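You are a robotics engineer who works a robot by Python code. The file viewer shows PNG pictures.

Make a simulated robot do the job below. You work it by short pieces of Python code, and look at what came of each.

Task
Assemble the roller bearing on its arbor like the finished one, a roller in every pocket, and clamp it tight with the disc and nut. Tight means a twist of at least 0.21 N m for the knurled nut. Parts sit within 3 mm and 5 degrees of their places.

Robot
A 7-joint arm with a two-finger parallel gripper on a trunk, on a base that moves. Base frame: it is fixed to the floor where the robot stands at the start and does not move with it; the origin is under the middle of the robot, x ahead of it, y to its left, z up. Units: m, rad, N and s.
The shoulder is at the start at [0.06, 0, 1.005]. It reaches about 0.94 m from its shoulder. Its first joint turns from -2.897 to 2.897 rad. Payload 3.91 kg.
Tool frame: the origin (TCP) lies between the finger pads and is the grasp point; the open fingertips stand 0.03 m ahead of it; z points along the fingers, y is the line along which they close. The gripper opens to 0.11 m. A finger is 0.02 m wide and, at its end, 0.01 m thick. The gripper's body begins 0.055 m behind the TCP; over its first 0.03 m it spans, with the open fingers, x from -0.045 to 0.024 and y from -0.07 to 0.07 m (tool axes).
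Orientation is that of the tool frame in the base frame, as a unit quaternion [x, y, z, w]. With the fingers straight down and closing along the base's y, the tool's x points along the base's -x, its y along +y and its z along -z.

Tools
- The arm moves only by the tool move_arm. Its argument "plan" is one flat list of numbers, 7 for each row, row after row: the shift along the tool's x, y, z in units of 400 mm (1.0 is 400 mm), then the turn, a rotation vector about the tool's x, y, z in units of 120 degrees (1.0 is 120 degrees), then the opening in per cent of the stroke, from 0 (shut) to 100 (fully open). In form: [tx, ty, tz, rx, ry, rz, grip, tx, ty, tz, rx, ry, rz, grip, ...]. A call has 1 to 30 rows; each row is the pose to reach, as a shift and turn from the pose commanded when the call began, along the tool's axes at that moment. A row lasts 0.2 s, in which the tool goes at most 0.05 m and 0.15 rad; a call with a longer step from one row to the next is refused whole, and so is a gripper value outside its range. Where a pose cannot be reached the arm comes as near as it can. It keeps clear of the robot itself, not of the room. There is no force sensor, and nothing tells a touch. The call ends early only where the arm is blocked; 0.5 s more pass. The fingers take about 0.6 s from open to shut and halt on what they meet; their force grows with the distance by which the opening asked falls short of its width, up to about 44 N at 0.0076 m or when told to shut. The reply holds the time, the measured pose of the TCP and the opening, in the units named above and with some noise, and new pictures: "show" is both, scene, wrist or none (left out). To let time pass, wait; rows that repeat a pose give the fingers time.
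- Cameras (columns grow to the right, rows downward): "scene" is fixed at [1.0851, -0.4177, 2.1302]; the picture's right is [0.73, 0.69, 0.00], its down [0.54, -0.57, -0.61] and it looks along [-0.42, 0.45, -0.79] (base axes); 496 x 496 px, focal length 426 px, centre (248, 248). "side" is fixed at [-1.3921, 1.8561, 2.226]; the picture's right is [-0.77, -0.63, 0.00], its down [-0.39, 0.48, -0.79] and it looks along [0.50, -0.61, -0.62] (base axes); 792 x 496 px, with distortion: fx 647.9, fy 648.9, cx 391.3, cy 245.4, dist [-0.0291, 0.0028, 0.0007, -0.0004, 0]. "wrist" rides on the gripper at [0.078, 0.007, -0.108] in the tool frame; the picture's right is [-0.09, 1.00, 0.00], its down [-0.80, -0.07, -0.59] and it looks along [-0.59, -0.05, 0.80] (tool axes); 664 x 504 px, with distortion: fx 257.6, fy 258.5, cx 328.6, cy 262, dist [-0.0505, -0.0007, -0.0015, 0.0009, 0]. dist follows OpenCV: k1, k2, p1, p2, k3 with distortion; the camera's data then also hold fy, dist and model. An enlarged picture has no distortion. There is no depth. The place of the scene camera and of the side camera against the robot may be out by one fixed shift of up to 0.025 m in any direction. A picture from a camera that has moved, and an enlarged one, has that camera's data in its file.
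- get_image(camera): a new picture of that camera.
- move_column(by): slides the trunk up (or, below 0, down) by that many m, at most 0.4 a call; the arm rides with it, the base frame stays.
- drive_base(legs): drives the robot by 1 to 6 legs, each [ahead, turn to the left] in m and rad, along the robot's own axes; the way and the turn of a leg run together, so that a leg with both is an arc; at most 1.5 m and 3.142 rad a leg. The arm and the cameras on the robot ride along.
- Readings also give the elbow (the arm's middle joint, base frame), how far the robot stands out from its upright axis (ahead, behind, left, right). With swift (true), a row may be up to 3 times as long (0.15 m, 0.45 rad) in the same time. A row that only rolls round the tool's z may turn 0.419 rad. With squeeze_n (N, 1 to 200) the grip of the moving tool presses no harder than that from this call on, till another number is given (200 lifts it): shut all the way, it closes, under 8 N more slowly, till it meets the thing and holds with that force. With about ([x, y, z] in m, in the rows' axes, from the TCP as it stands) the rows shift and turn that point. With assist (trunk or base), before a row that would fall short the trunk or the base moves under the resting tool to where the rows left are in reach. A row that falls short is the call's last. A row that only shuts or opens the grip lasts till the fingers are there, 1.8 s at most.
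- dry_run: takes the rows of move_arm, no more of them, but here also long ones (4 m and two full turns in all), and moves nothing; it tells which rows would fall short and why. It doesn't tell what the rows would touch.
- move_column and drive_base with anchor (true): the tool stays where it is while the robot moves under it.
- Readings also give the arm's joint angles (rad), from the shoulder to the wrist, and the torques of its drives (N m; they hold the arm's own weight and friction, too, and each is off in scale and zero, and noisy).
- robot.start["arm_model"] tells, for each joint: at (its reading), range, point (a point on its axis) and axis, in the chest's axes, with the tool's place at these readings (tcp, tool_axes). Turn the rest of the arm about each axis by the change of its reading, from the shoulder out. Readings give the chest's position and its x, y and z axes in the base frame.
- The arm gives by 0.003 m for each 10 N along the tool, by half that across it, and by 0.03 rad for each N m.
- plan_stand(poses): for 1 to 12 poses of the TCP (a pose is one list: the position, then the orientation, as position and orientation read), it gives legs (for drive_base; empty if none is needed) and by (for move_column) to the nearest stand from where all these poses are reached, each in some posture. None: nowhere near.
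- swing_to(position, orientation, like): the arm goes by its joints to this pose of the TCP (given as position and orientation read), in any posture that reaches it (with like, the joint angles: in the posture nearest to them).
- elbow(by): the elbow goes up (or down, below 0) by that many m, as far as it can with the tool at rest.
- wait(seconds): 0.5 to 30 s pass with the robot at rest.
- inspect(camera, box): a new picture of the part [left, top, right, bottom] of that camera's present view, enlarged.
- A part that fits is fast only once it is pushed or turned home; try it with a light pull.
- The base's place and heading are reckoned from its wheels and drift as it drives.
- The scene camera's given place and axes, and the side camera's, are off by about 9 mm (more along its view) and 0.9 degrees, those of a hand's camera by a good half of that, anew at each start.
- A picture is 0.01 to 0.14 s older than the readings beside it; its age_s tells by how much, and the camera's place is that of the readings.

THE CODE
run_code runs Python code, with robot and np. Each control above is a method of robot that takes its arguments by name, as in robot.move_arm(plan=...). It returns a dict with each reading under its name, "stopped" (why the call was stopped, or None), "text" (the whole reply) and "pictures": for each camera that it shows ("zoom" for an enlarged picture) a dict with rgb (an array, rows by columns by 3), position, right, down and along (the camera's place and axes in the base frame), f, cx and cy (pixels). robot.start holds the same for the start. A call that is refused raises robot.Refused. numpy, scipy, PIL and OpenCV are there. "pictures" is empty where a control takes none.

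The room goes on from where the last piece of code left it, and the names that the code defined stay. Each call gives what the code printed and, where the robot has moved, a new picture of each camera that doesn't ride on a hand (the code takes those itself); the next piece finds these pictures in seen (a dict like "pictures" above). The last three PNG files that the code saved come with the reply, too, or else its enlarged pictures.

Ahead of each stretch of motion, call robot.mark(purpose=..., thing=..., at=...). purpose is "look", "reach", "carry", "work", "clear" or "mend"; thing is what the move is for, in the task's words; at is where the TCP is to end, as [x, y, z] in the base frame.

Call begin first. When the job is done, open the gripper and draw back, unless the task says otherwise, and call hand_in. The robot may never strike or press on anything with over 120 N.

Request:
begin()

```text
The code runs in /workdir/runs/start0.
time_s: 0.0
position: [0.3144, 0.2672, 1.1085]
orientation: [0.001, 1.0, 0.0, 0.0]
width: 0.1099
joint angles: [-0.335, -0.042, 0.461, 1.922, 0.019, 1.257, 0.789]
joint torques: [0.68, -4.98, -0.31, -10.96, 0.07, 0.13, 0.08]
elbow: [0.0697, 0.0224, 1.3859]
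trunk travel left (down, up): [-0.45, 0.16]
robot x, y, heading: [0.0032, -0.0012, -0.004]
stands out: [0.369, 0.25, 0.337, 0.258]
chest position: [0.0009, 0.0, 1.0038]
chest axes: [[1.0, 0.0, 0.0], [0.0, 1.0, -0.0001], [0.0, 0.0001, 1.0]]
at 0 s; pictures: scene, side
```

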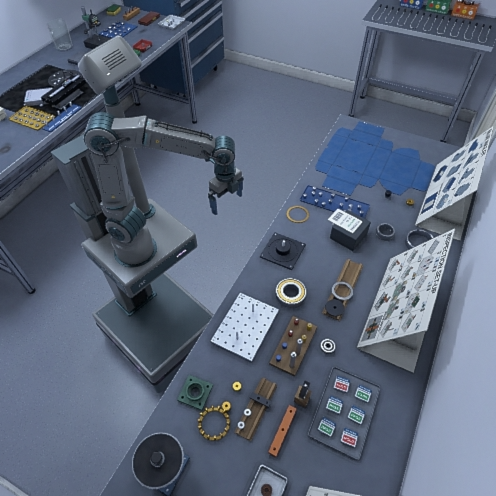

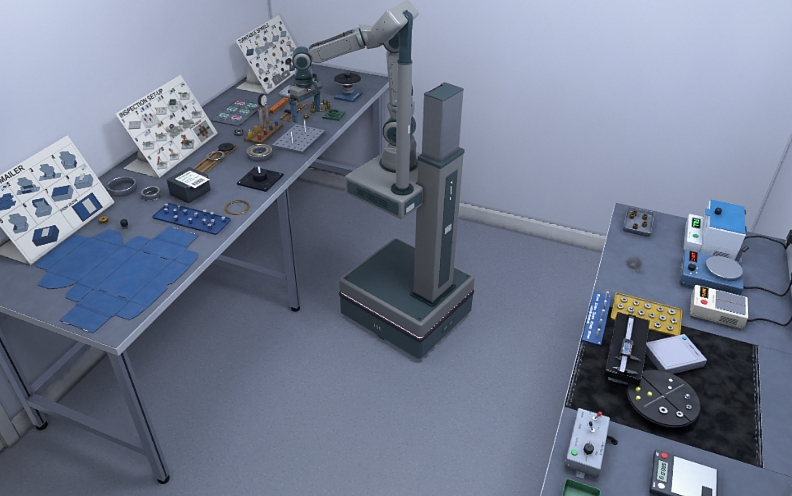

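```python
import json
print({k:v for k,v in robot.start.items() if k not in ('pictures',)})
for k,p in robot.start['pictures'].items(): print(k,{a:b for a,b in p.items() if a!='rgb'})
r1=robot.inspect(camera='scene',box=[250,170,450,370])
r2=robot.inspect(camera='side',box=[90,130,310,260])
print(r1['text'])
```

```text
{'stopped': None, 'text': 'time_s: 0.0\nposition: [0.3144, 0.2672, 1.1085]\norientation: [0.001, 1.0, 0.0, 0.0]\nwidth: 0.1099\njoint angles: [-0.335, -0.042, 0.461, 1.922, 0.019, 1.257, 0.789]\njoint torques: [0.68, -4.98, -0.31, -10.96, 0.07, 0.13, 0.08]\nelbow: [0.0697, 0.0224, 1.3859]\ntrunk travel left (down, up): [-0.45, 0.16]\nrobot x, y, heading: [0.0032, -0.0012, -0.004]\nstands out: [0.369, 0.25, 0.337, 0.258]\nchest position: [0.0009, 0.0, 1.0038]\nchest axes: [[1.0, 0.0, 0.0], [0.0, 1.0, -0.0001], [0.0, 0.0001, 1.0]]', 'time_s': 0.0, 'position': [0.3144, 0.2672, 1.1085], 'orientation': [0.001, 1.0, 0.0, 0.0], 'width': 0.1099, 'joint angles': [-0.335, -0.042, 0.461, 1.922, 0.019, 1.257, 0.789], 'joint torques': [0.68, -4.98, -0.31, -10.96, 0.07, 0.13, 0.08], 'elbow': [0.0697, 0.0224, 1.3859], 'trunk travel left (down, up)': [-0.45, 0.16], 'robot x, y, heading': [0.0032, -0.0012, -0.004], 'stands out': [0.369, 0.25, 0.337, 0.258], 'chest position': [0.0009, 0.0, 1.0038], 'chest axes': [[1.0, 0.0, 0.0], [0.0, 1.0, -0.0001], [0.0, 0.0001, 1.0]], 'arm_model': {'at': [-0.33423, -0.04171, 0.46129, 1.92213, 0.01955, 1.25681, 0.78924], 'range': [[-2.86234, 2.86234], [-1.46608, 2.05949], [-2.56563, 2.56563], [0.03491, 2.56563], [-2.86234, 2.86234], [-2.00713, 2.00713], [-3.00197, 3.00197]], 'point': [[0.06, -0.0001, -0.1599], [0.06, -0.0001, 0.0001], [0.0555, -0.0017, 0.114], [0.0714, 0.0216, 0.3811], [0.1542, 0.106, 0.3825], [0.3136, 0.2667, 0.3091],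 [0.3136, 0.2667, 0.2391]], 'axis': [[0.0, 0.0001, -1.0], [-0.3281, 0.9447, 0.0001], [-0.0394, -0.0138, 0.9991], [-0.7139, 0.7, -0.0185], [0.67, 0.6752, -0.3086], [-0.7098, 0.7044, 0.0001], [0.0, 0.0002, -1.0]], 'slides': [False, False, False, False, False, False, False], 'tcp': [0.3136, 0.2667, 0.1041], 'tool_axes': [[-1.0, 0.0001, 0.0], [0.0001, 1.0, 0.0002], [0.0, 0.0002, -1.0]]}}
scene {'position': array([ 1.0851, -0.4177,  2.1302]), 'right': array([0.7281, 0.6855, 0.    ]), 'down': array([ 0.5413, -0.575 , -0.6135]), 'along': array([-0.4205,  0.4467, -0.7897]), 'f': 425.7, 'cx': 248.0, 'cy': 248.0, 'age_s': 0.031}
wrist {'position': array([0.2358, 0.2724, 1.2187]), 'right': array([8.820e-02, 9.961e-01, 6.000e-04]), 'down': array([ 0.8011, -0.0712,  0.5943]), 'along': array([ 0.592 , -0.0519, -0.8043]), 'f': 257.6, 'cx': 328.6, 'cy': 262.0, 'fy': 258.5, 'dist': array([-0.0505, -0.0007, -0.0015,  0.0009,  0.    ]), 'model': 'radial', 'age_s': 0.054}
side {'position': array([-1.3921,  1.8561,  2.226 ]), 'right': array([-0.7734, -0.6339,  0.    ]), 'down': array([-0.39  ,  0.4759, -0.7883]), 'along': array([ 0.4997, -0.6097, -0.6153]), 'f': 647.9, 'cx': 391.3, 'cy': 245.4, 'fy': 648.9, 'dist': array([-0.0291,  0.0028,  0.0007, -0.0004,  0.    ]), 'model': 'radial', 'age_s': 0.022}
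2.48 times; it has an f, cx and cy of its own
at 0 s; pictures: 002_zoom.png, 003_zoom.png
```

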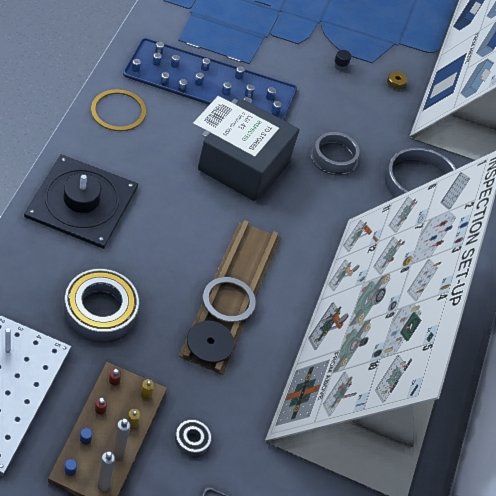

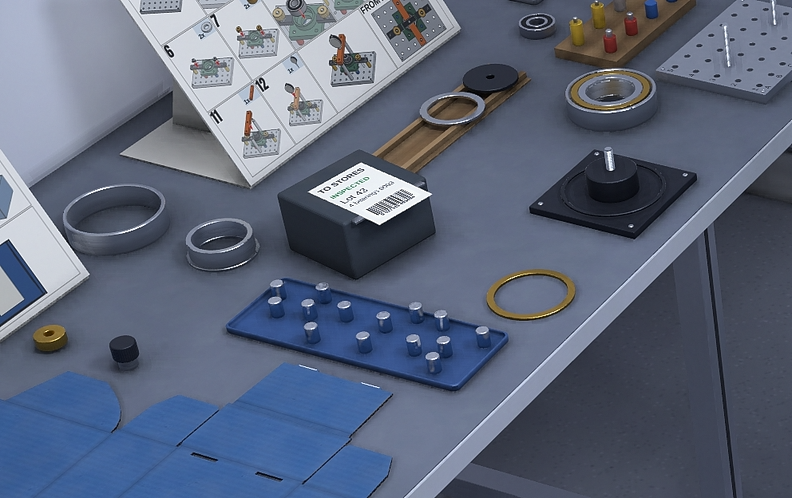

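```python
from PIL import Image
def zoom(cam,box,name=None):
    r=robot.inspect(camera=cam,box=box)
    p=r['pictures']['zoom']
    if name: Image.fromarray(p['rgb']).save(name)
    return p
z1=zoom('scene',[250,225,332,307],'a.png')
z2=zoom('scene',[170,365,280,475],'b.png')
z3=zoom('scene',[360,175,442,257],'c.png')
```

```text
at 0 s; pictures: a.png, b.png, c.png
```

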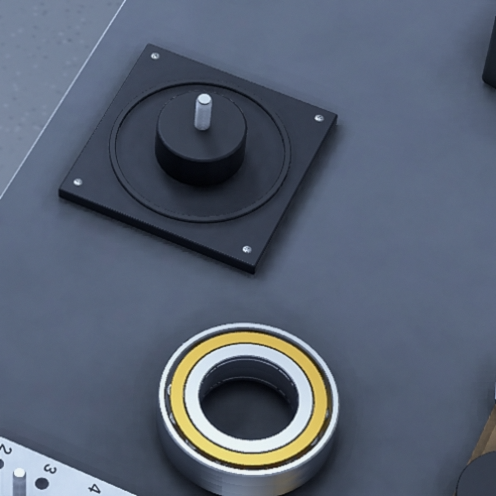

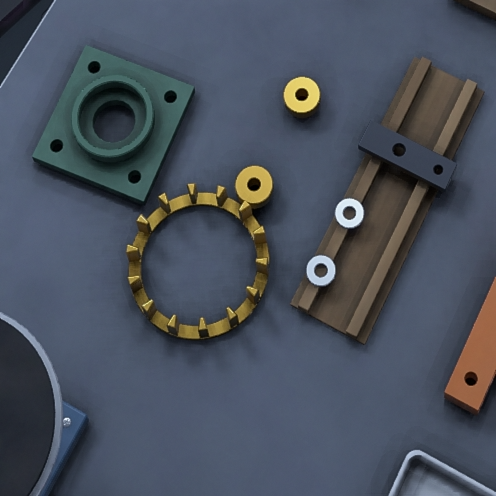

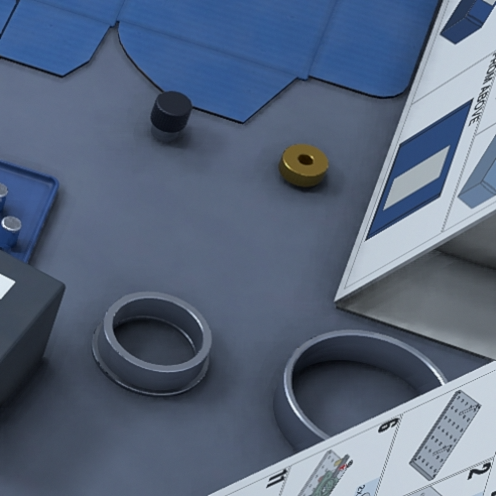

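```python
z4=zoom('side',[190,125,322,208],'a.png')
z5=zoom('side',[90,160,222,243],'b.png')
w=robot.get_image(camera='wrist')['pictures']['wrist']
Image.fromarray(w['rgb']).save('c.png')
```

```text
at 0 s; pictures: a.png, b.png, c.png
```

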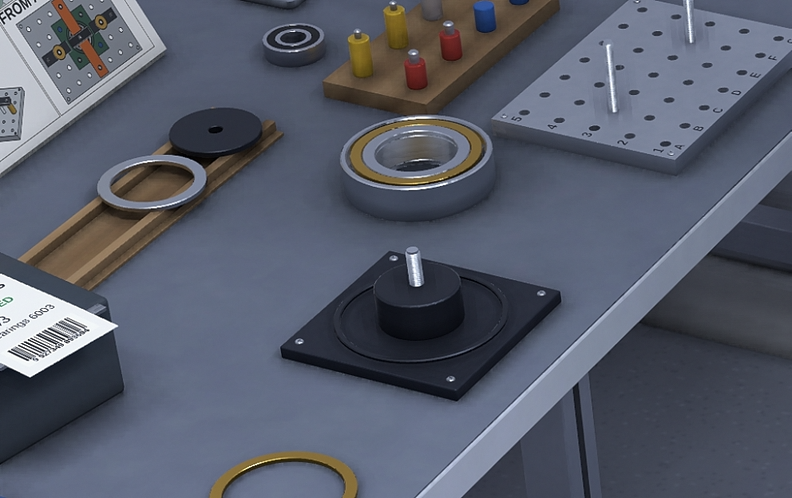

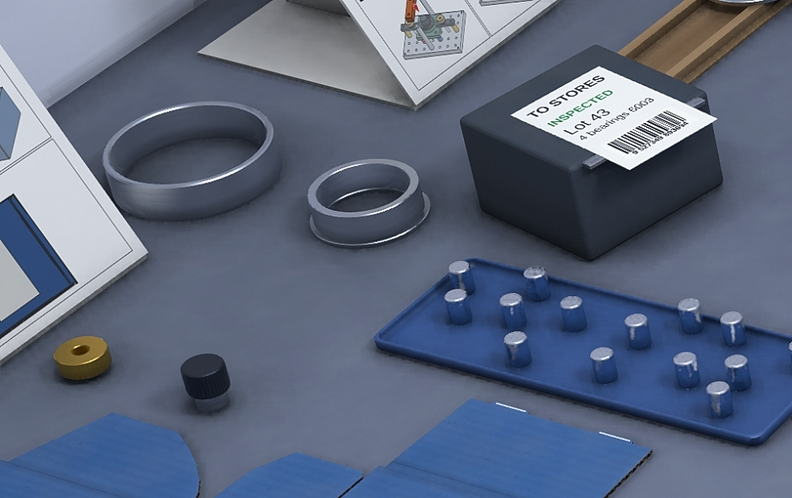

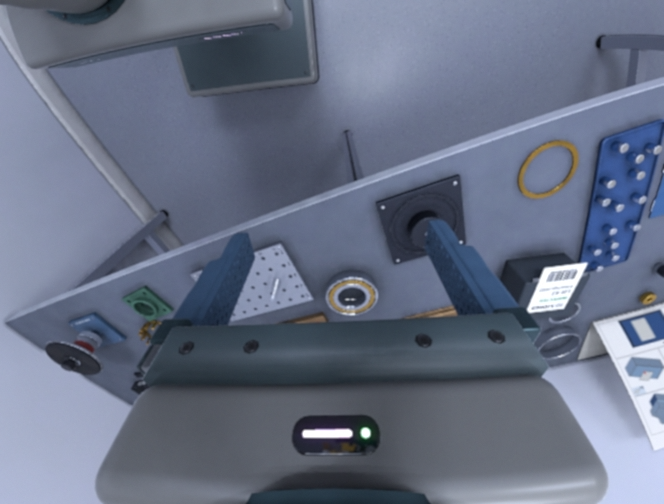

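```python
z=zoom('side',[225,135,293,178],'a.png')
z=zoom('side',[220,10,400,130],'b.png')
z=zoom('scene',[100,380,216,496],'c.png')
```

```text
at 0 s; pictures: a.png, b.png, c.png
```

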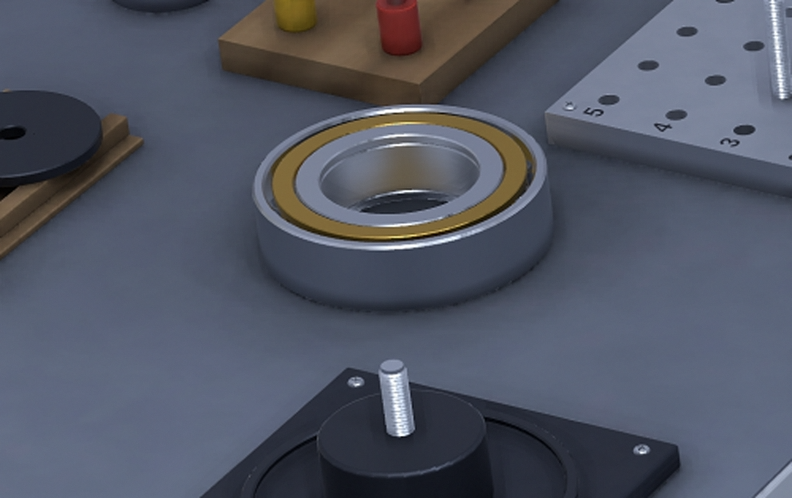

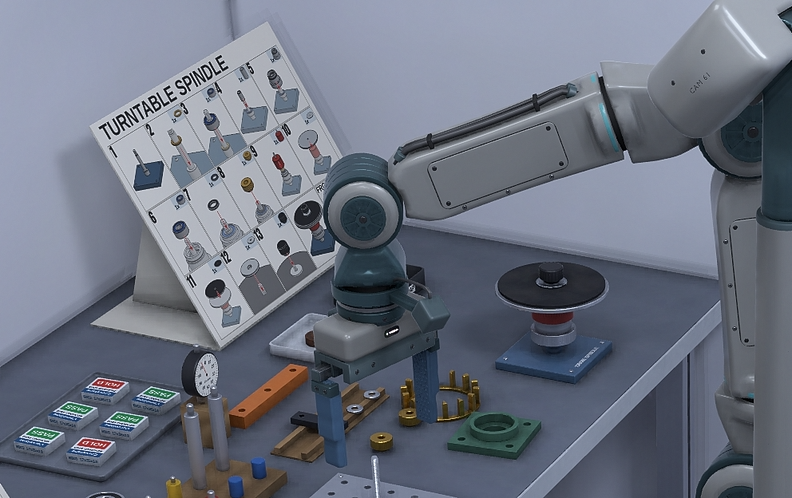

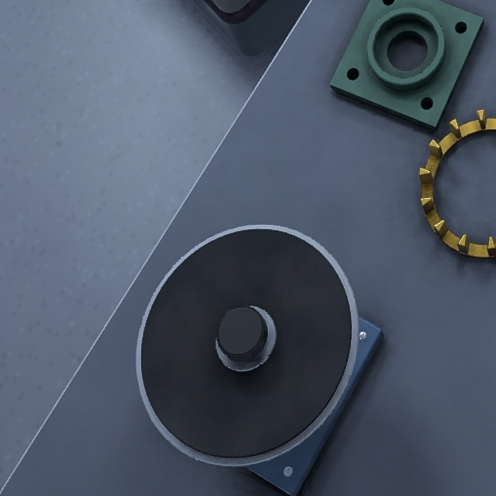

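```python
z=zoom('side',[100,65,260,185],'a.png')
z=zoom('wrist',[300,255,411,339],'b.png')
z=zoom('scene',[345,220,496,371],'c.png')
```

```text
at 0 s; pictures: a.png, b.png, c.png
```

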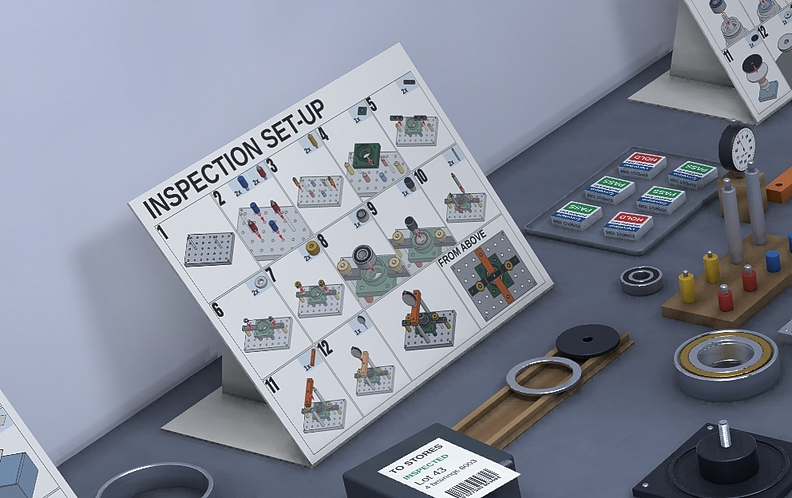

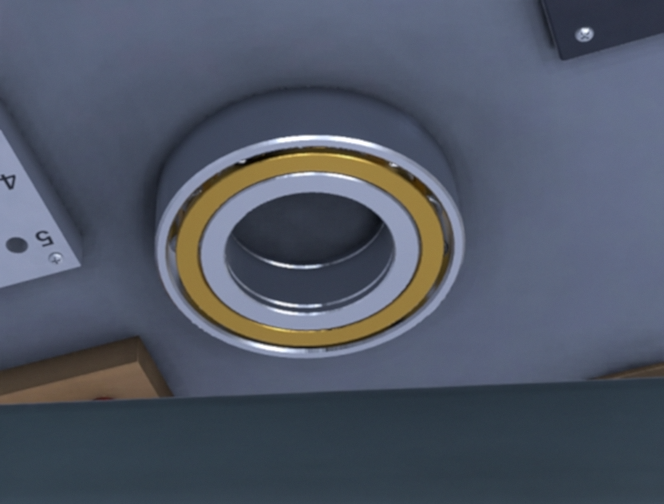

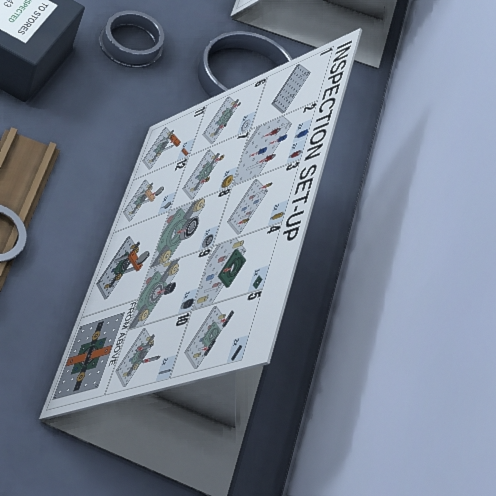

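```python
import cv2
from scipy.spatial.transform import Rotation as Rot
from scipy.optimize import least_squares
np.set_printoptions(precision=4,suppress=True,linewidth=150)
def Kof(p):
    return np.array([[p['f'],0,p['cx']],[0,p.get('fy',p['f']),p['cy']],[0,0,1.]])
def Rof(p): return np.array([p['right'],p['down'],p['along']],float)
def ray(p,u,v):
    d=p.get('dist',None)
    if d is None:
        x=(u-p['cx'])/p['f']; y=(v-p['cy'])/p.get('fy',p['f'])
    else:
        x,y=cv2.undistortPointsIter(np.array([[[u,v]]],float),Kof(p),np.array(d,float),None,None,(3,50,1e-9))[0,0]
    r=Rof(p).T@np.array([x,y,1.]); return np.array(p['position'],float), r/np.linalg.norm(r)
def onz(p,u,v,z):
    o,r=ray(p,u,v); return o+r*(z-o[2])/r[2]
def proj(p,X):
    X=np.atleast_2d(X); c=(X-p['position'])@Rof(p).T
    x=c[:,0]/c[:,2]; y=c[:,1]/c[:,2]
    d=p.get('dist',None)
    if d is not None:
        r2=x*x+y*y; k=1+d[0]*r2+d[1]*r2*r2+d[4]*r2**3
        x,y=x*k+2*d[2]*x*y+d[3]*(r2+2*x*x), y*k+d[2]*(r2+2*y*y)+2*d[3]*x*y
    return np.c_[x*p['f']+p['cx'],y*p.get('fy',p['f'])+p['cy']]
def tri(obs):
    A=np.zeros((3,3));b=np.zeros(3)
    for p,u,v in obs:
        o,r=ray(p,u,v);M=np.eye(3)-np.outer(r,r);A+=M;b+=M@o
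    X=np.linalg.solve(A,b)
    return X,[np.linalg.norm(np.cross(X-ray(p,u,v)[0],ray(p,u,v)[1])) for p,u,v in obs]
zw=zoom('wrist',[365,165,485,270],'a.png')
print({a:b for a,b in zw.items() if a!='rgb'},zw['rgb'].shape)
print({a:b for a,b in z1.items() if a!='rgb'})
print({a:b for a,b in z4.items() if a!='rgb'})
for s,d in [((155,56),(451,379)),((319,118),(299,341)),((247,249),(394,258)),((78,182),(541,293)),((204,99),(412,250))]:
    print(tri([(z1,*s),(z4,*d)]))
```

```text
{'position': array([0.2358, 0.2724, 1.2187]), 'right': array([0.0882, 0.9961, 0.0006]), 'down': array([ 0.8011, -0.0712,  0.5943]), 'along': array([ 0.592 , -0.0519, -0.8043]), 'f': 1211.8, 'cx': -130.7, 'cy': 465.2, 'age_s': 0.054} (504, 664, 3)
{'position': array([ 1.0851, -0.4177,  2.1302]), 'right': array([0.7281, 0.6855, 0.    ]), 'down': array([ 0.5413, -0.575 , -0.6135]), 'along': array([-0.4205,  0.4467, -0.7897]), 'f': 2574.7, 'cx': -12.1, 'cy': 139.1, 'age_s': 0.031}
{'position': array([-1.3921,  1.8561,  2.226 ]), 'right': array([-0.7734, -0.6339,  0.    ]), 'down': array([-0.39  ,  0.4759, -0.7883]), 'along': array([ 0.4997, -0.6097, -0.6153]), 'f': 3866.3, 'cx': 1205.4, 'cy': 720.7, 'age_s': 0.022}
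(array([0.4068, 0.4685, 0.7927]), [np.float64(0.0007824395521650797), np.float64(0.0007824395521649717)])
(array([0.5218, 0.5029, 0.7936]), [np.float64(0.0017368557551797764), np.float64(0.0017368557551797655)])
(array([0.555 , 0.3881, 0.7936]), [np.float64(0.0015037062267679723), np.float64(0.001503706226767885)])
(array([0.4406, 0.3539, 0.7931]), [np.float64(0.0010491884092196854), np.float64(0.0010491884092196492)])
(array([0.481 , 0.4278, 0.8469]), [np.float64(0.001561178831195762), np.float64(0.0015611788311957547)])
at 0 s; pictures: a.png
```

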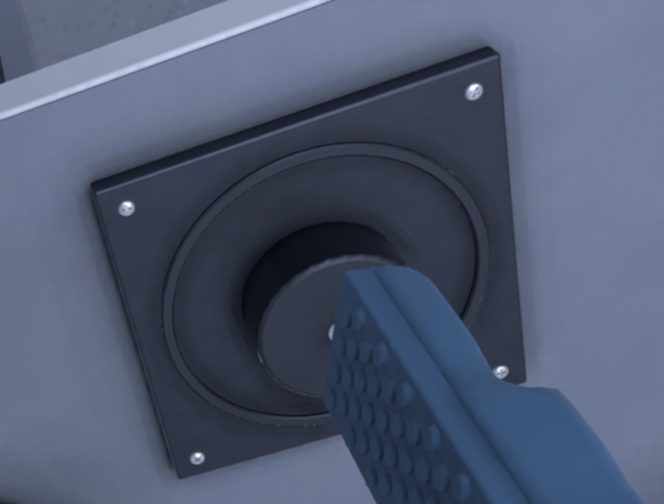

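```python
sw=[(474,92),(501,372),(198,458),(127,208)]
for z in (0.78,0.79,0.80):
    P=np.array([onz(zw,*s,z) for s in sw]); print(z,P.mean(0),[np.linalg.norm(P[i]-P[(i+1)%4]) for i in range(4)]); print(P)
print(robot.start['arm_model']['tcp'])
```

```text
0.78 [0.4884 0.4357 0.78  ] [np.float64(0.12979350915502447), np.float64(0.12995828661899622), np.float64(0.12932135433366682), np.float64(0.12981465613853696)]
[[0.4088 0.48   0.78  ]
 [0.5334 0.5165 0.78  ]
 [0.5678 0.3912 0.78  ]
 [0.4436 0.3549 0.78  ]]
0.79 [0.4826 0.4319 0.79  ] [np.float64(0.12683491537442212), np.float64(0.12699593679864063), np.float64(0.1263735231430202), np.float64(0.12685558032047137)]
[[0.4049 0.4753 0.79  ]
 [0.5266 0.511  0.79  ]
 [0.5602 0.3885 0.79  ]
 [0.4389 0.3531 0.79  ]]
0.8 [0.4769 0.4282 0.8   ] [np.float64(0.12387632159381977), np.float64(0.12403358697828516), np.float64(0.12342569195237352), np.float64(0.12389650450240584)]
[[0.4009 0.4705 0.8   ]
 [0.5198 0.5054 0.8   ]
 [0.5526 0.3858 0.8   ]
 [0.4342 0.3512 0.8   ]]
[0.3136, 0.2667, 0.1041]
at 0 s; pictures: none, as the robot has not moved
```

```python
g1=zoom('scene',[185,150,267,232],'a.png')
g2=zoom('side',[250,55,382,138],'b.png')
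T=np.array([0.3144,0.2672,1.1085])
for p in (g1,g2):
    print(proj(p,np.array([T+[sx*0.01,sy*0.055,-0.03] for sx in(-1,1) for sy in (-1,1)])))
g3=zoom('wrist',[150,190,530,350],'c.png')
print(proj(g3,np.array([T+[sx*0.01,sy*0.055,-0.03] for sx in(-1,1) for sy in (-1,1)])))
```

```text
[[136.8372 343.2879]
 [275.254  242.1754]
 [161.5886 361.2902]
 [299.9702 259.0061]]
[[438.5595 323.1507]
 [319.4362 382.3861]
 [416.8799 314.59  ]
 [297.6512 373.3587]]
[[162.0615 170.6624]
 [471.1154 145.6442]
 [177.1106 216.5706]
 [464.1925 194.9854]]
at 0 s; pictures: a.png, b.png, c.png
```

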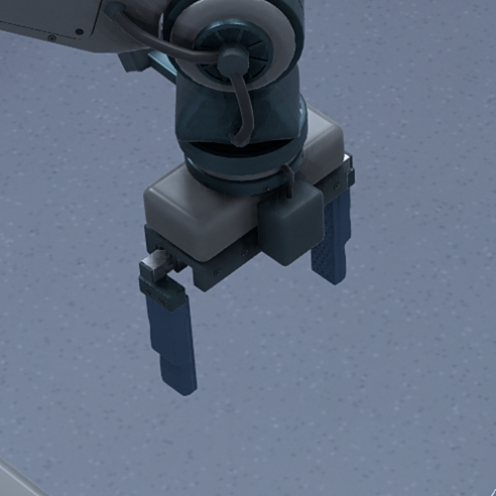

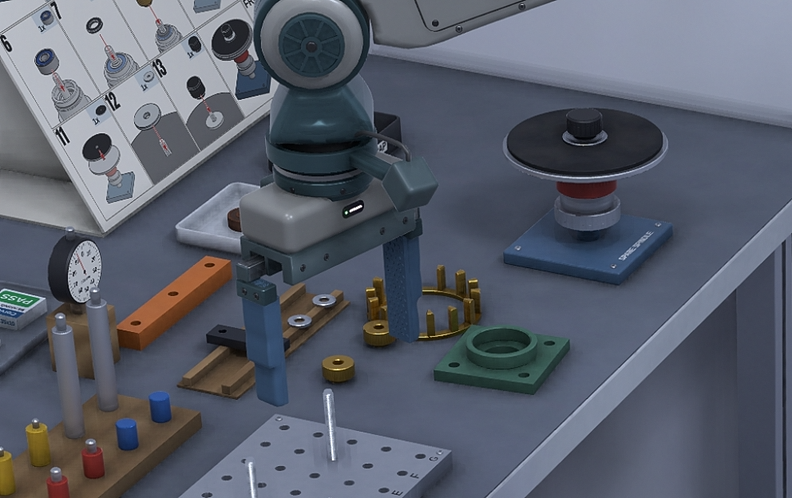

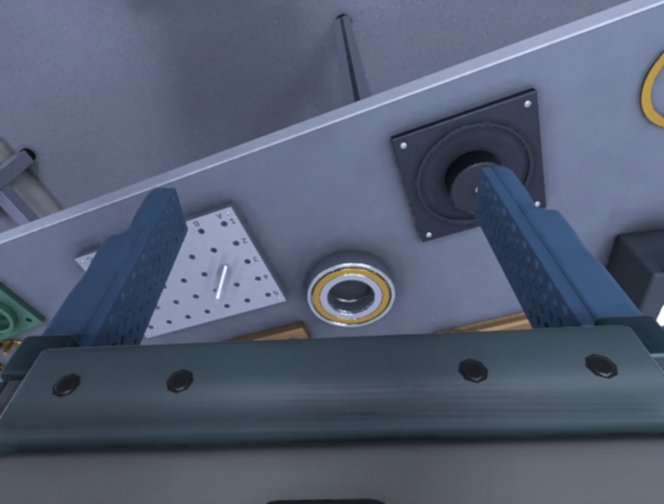

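```python
a=tri([(g1,179,388),(g2,403,336)]);b=tri([(g1,329,277),(g2,272,400)])
print(a,b,(a[0]+b[0])/2-(T+[0,0,-0.03]))
f1=zoom('wrist',[170,215,310,330],'a.png')
f2=zoom('wrist',[400,205,550,320],'b.png')
```

```text
(array([0.3344, 0.2157, 1.0612]), [np.float64(0.0007623657044029725), np.float64(0.0007623657044028524)]) (array([0.3351, 0.3359, 1.0614]), [np.float64(0.0006935026596589645), np.float64(0.0006935026596589603)]) [ 0.0203  0.0086 -0.0172]
at 0 s; pictures: a.png, b.png
```

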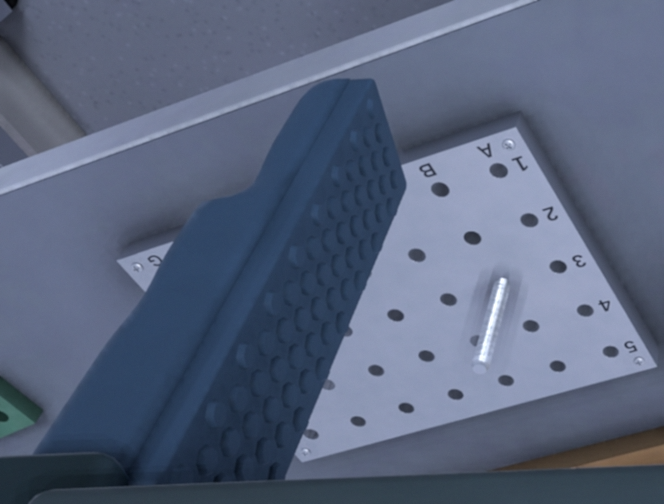

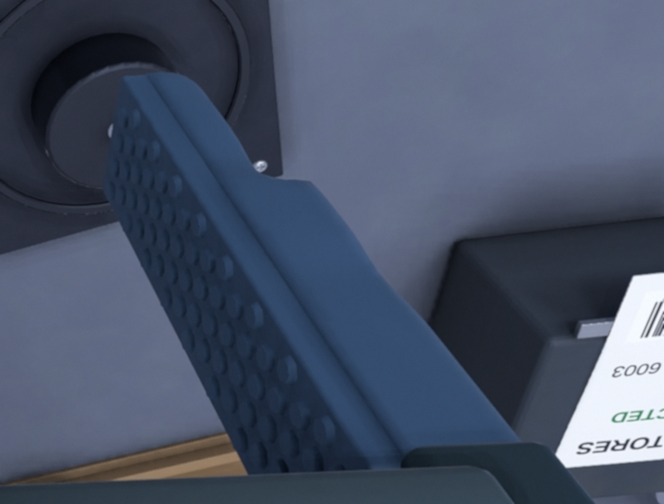

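```python
SC=robot.start['pictures']['scene']; SD=robot.start['pictures']['side']
def zat(cam,X,name=None,mag=6):
    p={'scene':SC,'side':SD}[cam]; u,v=proj(p,np.array(X))[0]
    H,W=p['rgb'].shape[:2]; w,h=W/mag,H/mag
    l=min(max(u-w/2,0),W-w); t=min(max(v-h/2,0),H-h)
    return zoom(cam,[float(l),float(t),float(l+w),float(t+h)],name)
zt=0.785
items={'arbor':(283,250),'sample':(291,292),'rib':(342,291),'disc':(335,307),'cover':(297,214),'inner':(386,231),'outer':(422,242),'nutA':(410,202),'cage':(213,423),'nutB':(226,406),'nutC':(237,386),'tray':(333,201),'box':(348,228)}
POS={k:onz(SC,*v,0.795) for k,v in items.items()}
for k,v in POS.items(): print(k,v)
ZS={k:zat('scene',v) for k,v in POS.items()}
ZD={k:zat('side',v) for k,v in POS.items()}
def crop(p,X,half,scale):
    u,v=proj(p,X)[0]
    M=np.array([[scale,0,(half-u)*scale+0.5*(scale-1)*0],[0,scale,(half-v)*scale]])
    q=dict(p); q['rgb']=cv2.warpAffine(p['rgb'],M,(int(2*half*scale),int(2*half*scale)),flags=cv2.INTER_CUBIC)
    q['f']=p['f']*scale; q['fy']=p.get('fy',p['f'])*scale; q['cx']=(p['cx']+half-u)*scale; q['cy']=(p['cy']+half-v)*scale
    return q
def mosaic(rows,name):
    Image.fromarray(np.vstack([np.hstack([q['rgb'] if isinstance(q,dict) else q for q in r]) for r in rows])).save(name)
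mosaic([[crop(Z[k],POS[k],40,5) for k in ('nutA','nutB','nutC')] for Z in (ZS,ZD)],'a.png')
mosaic([[crop(Z[k],POS[k],100,3) for k in ('cage','sample')] for Z in (ZS,ZD)],'b.png')
mosaic([[crop(Z[k],POS[k],100,3) for k in ('inner','outer')] for Z in (ZS,ZD)],'c.png')
```

```text
arbor [0.4818 0.4252 0.795 ]
sample [0.6296 0.2968 0.795 ]
rib [0.7636 0.4289 0.795 ]
disc [0.7849 0.3564 0.795 ]
cover [0.4002 0.6125 0.795 ]
inner [0.7255 0.7896 0.795 ]
outer [0.862  0.8388 0.795 ]
nutA [0.7124 1.0029 0.795 ]
cage [ 0.7547 -0.2204  0.795 ]
nutB [ 0.7475 -0.158   0.795 ]
nutC [ 0.7288 -0.0901  0.795 ]
tray [0.4658 0.779  0.795 ]
box [0.6027 0.6962 0.795 ]
at 0 s; pictures: a.png, b.png, c.png
```

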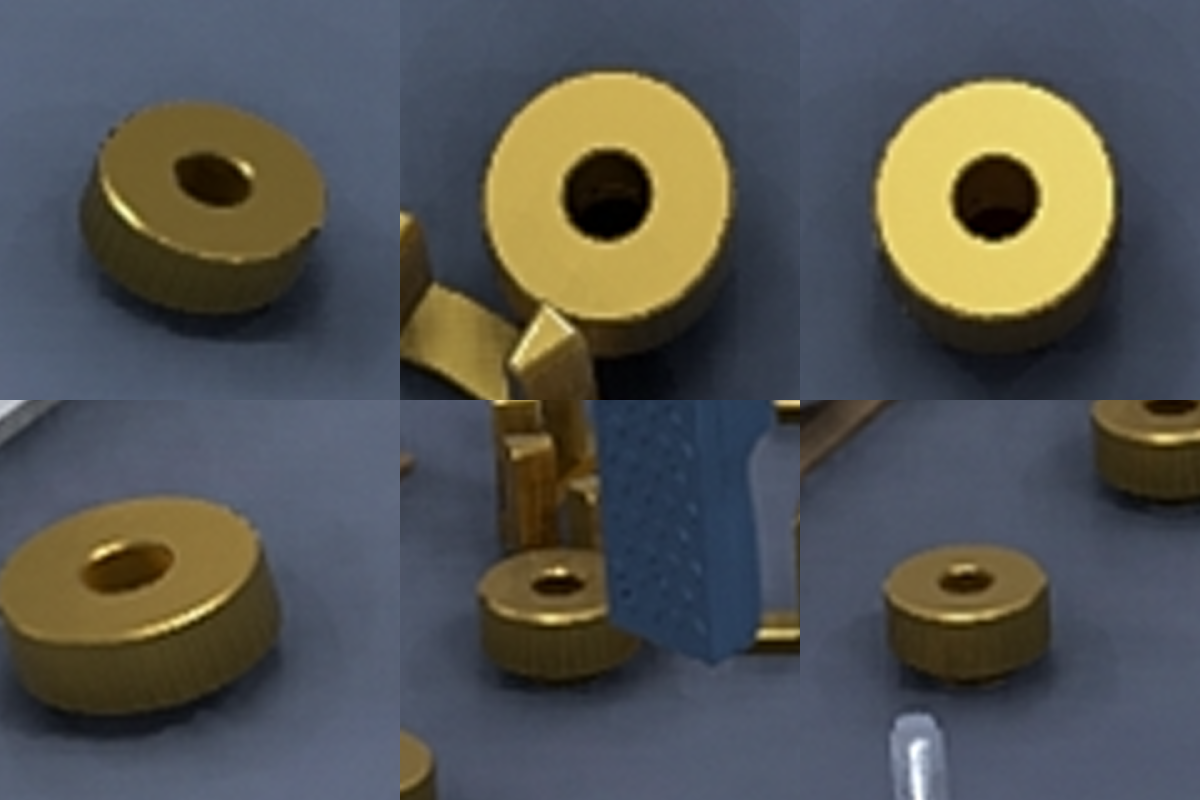

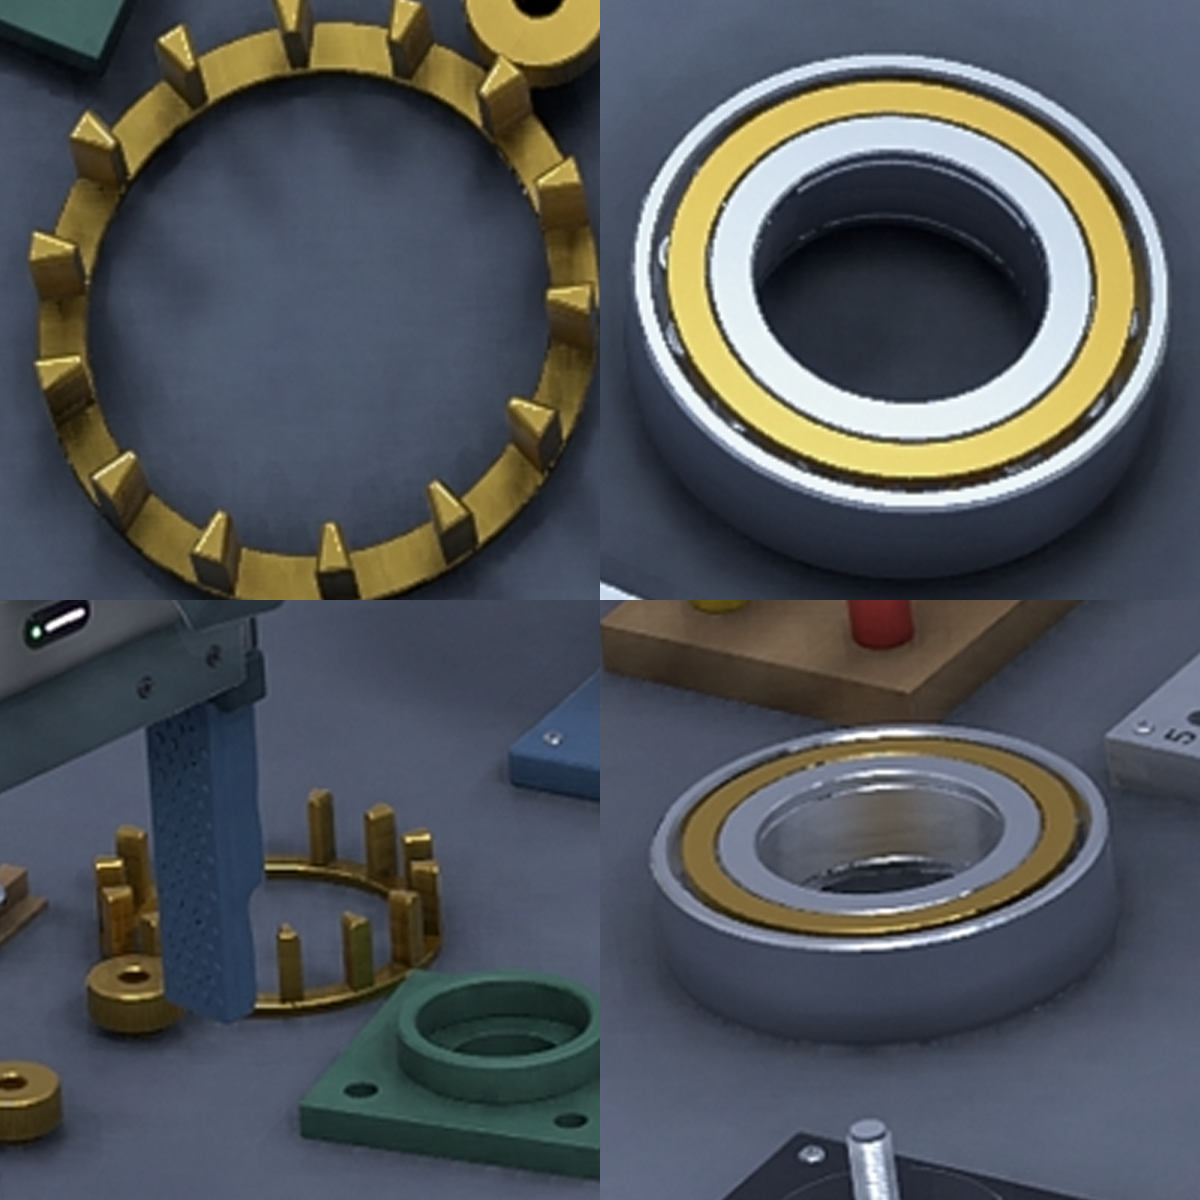

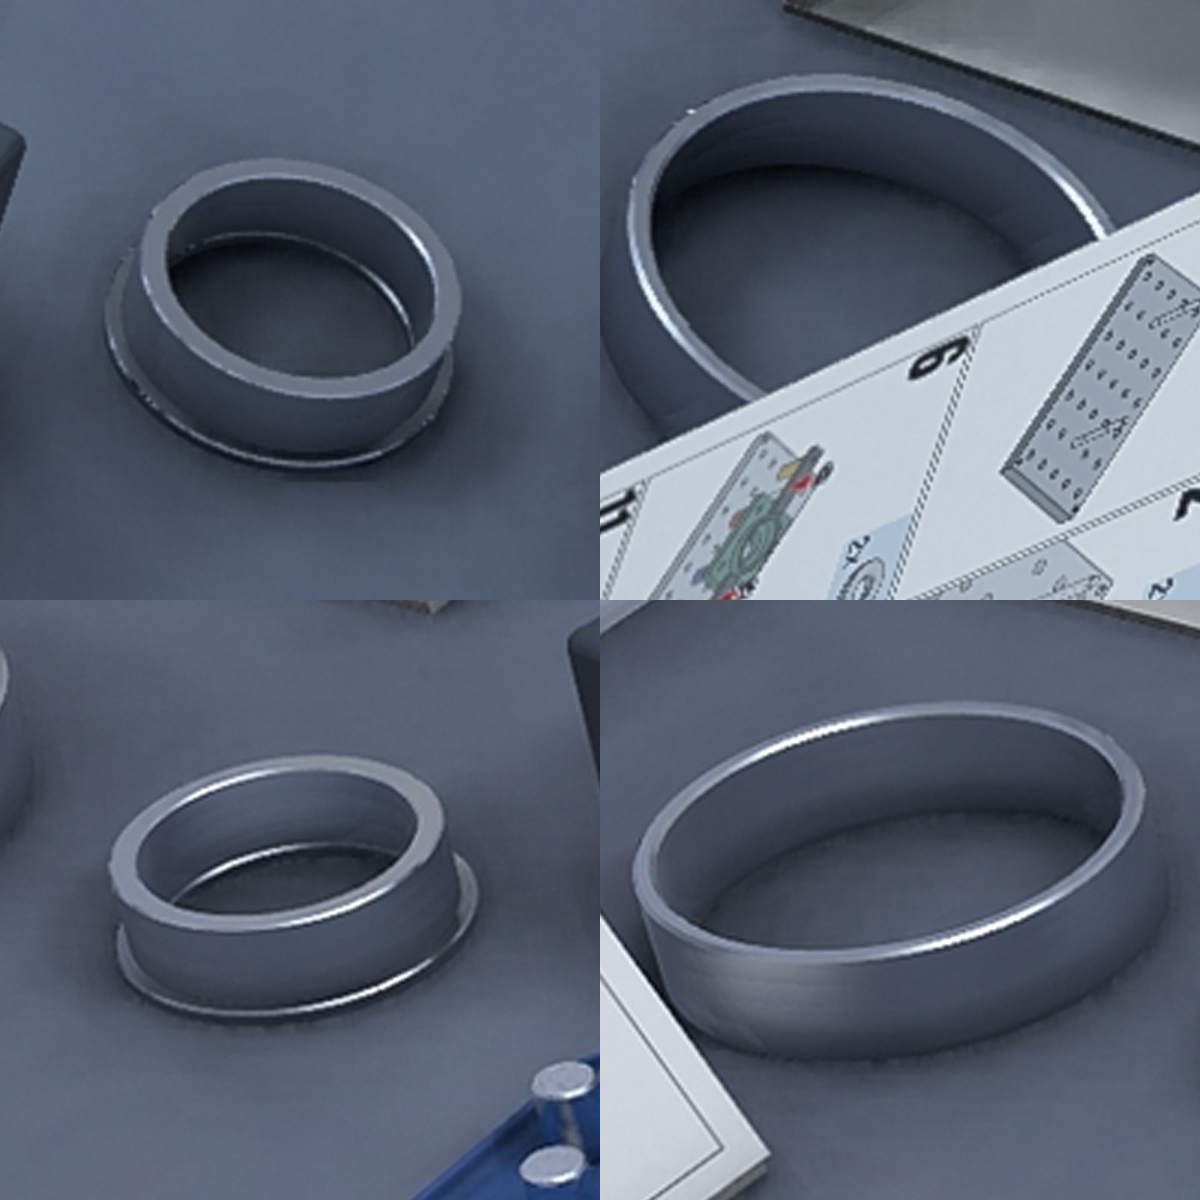

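```python
from scipy import ndimage as ndi
def circ(c,z,r,th): return np.c_[c[0]+r*np.cos(th),c[1]+r*np.sin(th),np.full(len(th),z)]
def draw(p,circles,col=(255,0,0),n=60,pts=None):
    im=np.ascontiguousarray(p['rgb'].copy())
    for c,z,r in circles:
        for u,v in proj(p,circ(c,z,r,np.linspace(0,2*np.pi,n,endpoint=False))):
            cv2.circle(im,(int(round(u*16)),int(round(v*16))),16,col,-1,cv2.LINE_AA,4)
    if pts is not None:
        for u,v in proj(p,np.array(pts)):
            cv2.drawMarker(im,(int(round(u)),int(round(v))),(0,255,0),cv2.MARKER_CROSS,9,1)
    return im
def fitpts(p,uv,z):
    P=np.array([onz(p,u,v,z) for u,v in uv])[:,:2]
    A=np.c_[2*P,np.ones(len(P))]; s=np.linalg.lstsq(A,(P**2).sum(1),rcond=None)[0]
    r=np.sqrt(s[2]+s[0]**2+s[1]**2); return s[:2],r,np.std(np.linalg.norm(P-s[:2],axis=1))
def rect(p,c,z,half=0.07,res=0.0002):
    n=int(2*half/res); g=(np.arange(n)-(n-1)/2)*res
    X,Y=np.meshgrid(g,g,indexing='ij')   # rows: +x down ; cols: +y right
    uv=proj(p,np.c_[c[0]+X.ravel(),c[1]+Y.ravel(),np.full(n*n,z)]).astype(np.float32)
    return cv2.remap(p['rgb'],uv[:,0].reshape(n,n),uv[:,1].reshape(n,n),cv2.INTER_CUBIC)
def grid(im,half,res,step=0.01):
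    im=np.ascontiguousarray(im.copy()); n=im.shape[0]
    for k in np.arange(-int(half/step+1e-6),int(half/step+1e-6)+1):
        for j in np.arange(-int(half/step+1e-6),int(half/step+1e-6)+1):
            cv2.circle(im,(int(round((n-1)/2+k*step/res)),int(round((n-1)/2+j*step/res))),3 if k==0 and j==0 else 1,(255,0,0),-1)
    return im
cS={k:crop(ZS[k],POS[k],100,3) for k in ZS}; cD={k:crop(ZD[k],POS[k],100,3) for k in ZD}
# tops by two-view centres
print('inner',tri([(cS['inner'],301,278),(cD['inner'],278,242)]))
print('sample',tri([(cS['sample'],301,277),(cD['sample'],281,235)]))
print('outer',onz(cD['outer'],290,232,0.812))
mosaic([[crop(Z[k],POS[k],100,3) for k in ('arbor','cover')] for Z in (ZS,ZD)],'a.png')
mosaic([[crop(Z[k],POS[k],100,3) for k in ('rib','disc')] for Z in (ZS,ZD)],'b.png')
mosaic([[crop(Z['tray'],POS['tray'],200,2) for Z in (ZS,ZD)]],'c.png')
```

```text
inner (array([0.7271, 0.7872, 0.8075]), [np.float64(0.0029782296411485012), np.float64(0.002978229641148781)])
sample (array([0.633 , 0.2945, 0.8107]), [np.float64(0.002067336732579612), np.float64(0.0020673367325796306)])
outer [0.8621 0.8362 0.812 ]
at 0 s; pictures: a.png, b.png, c.png
```

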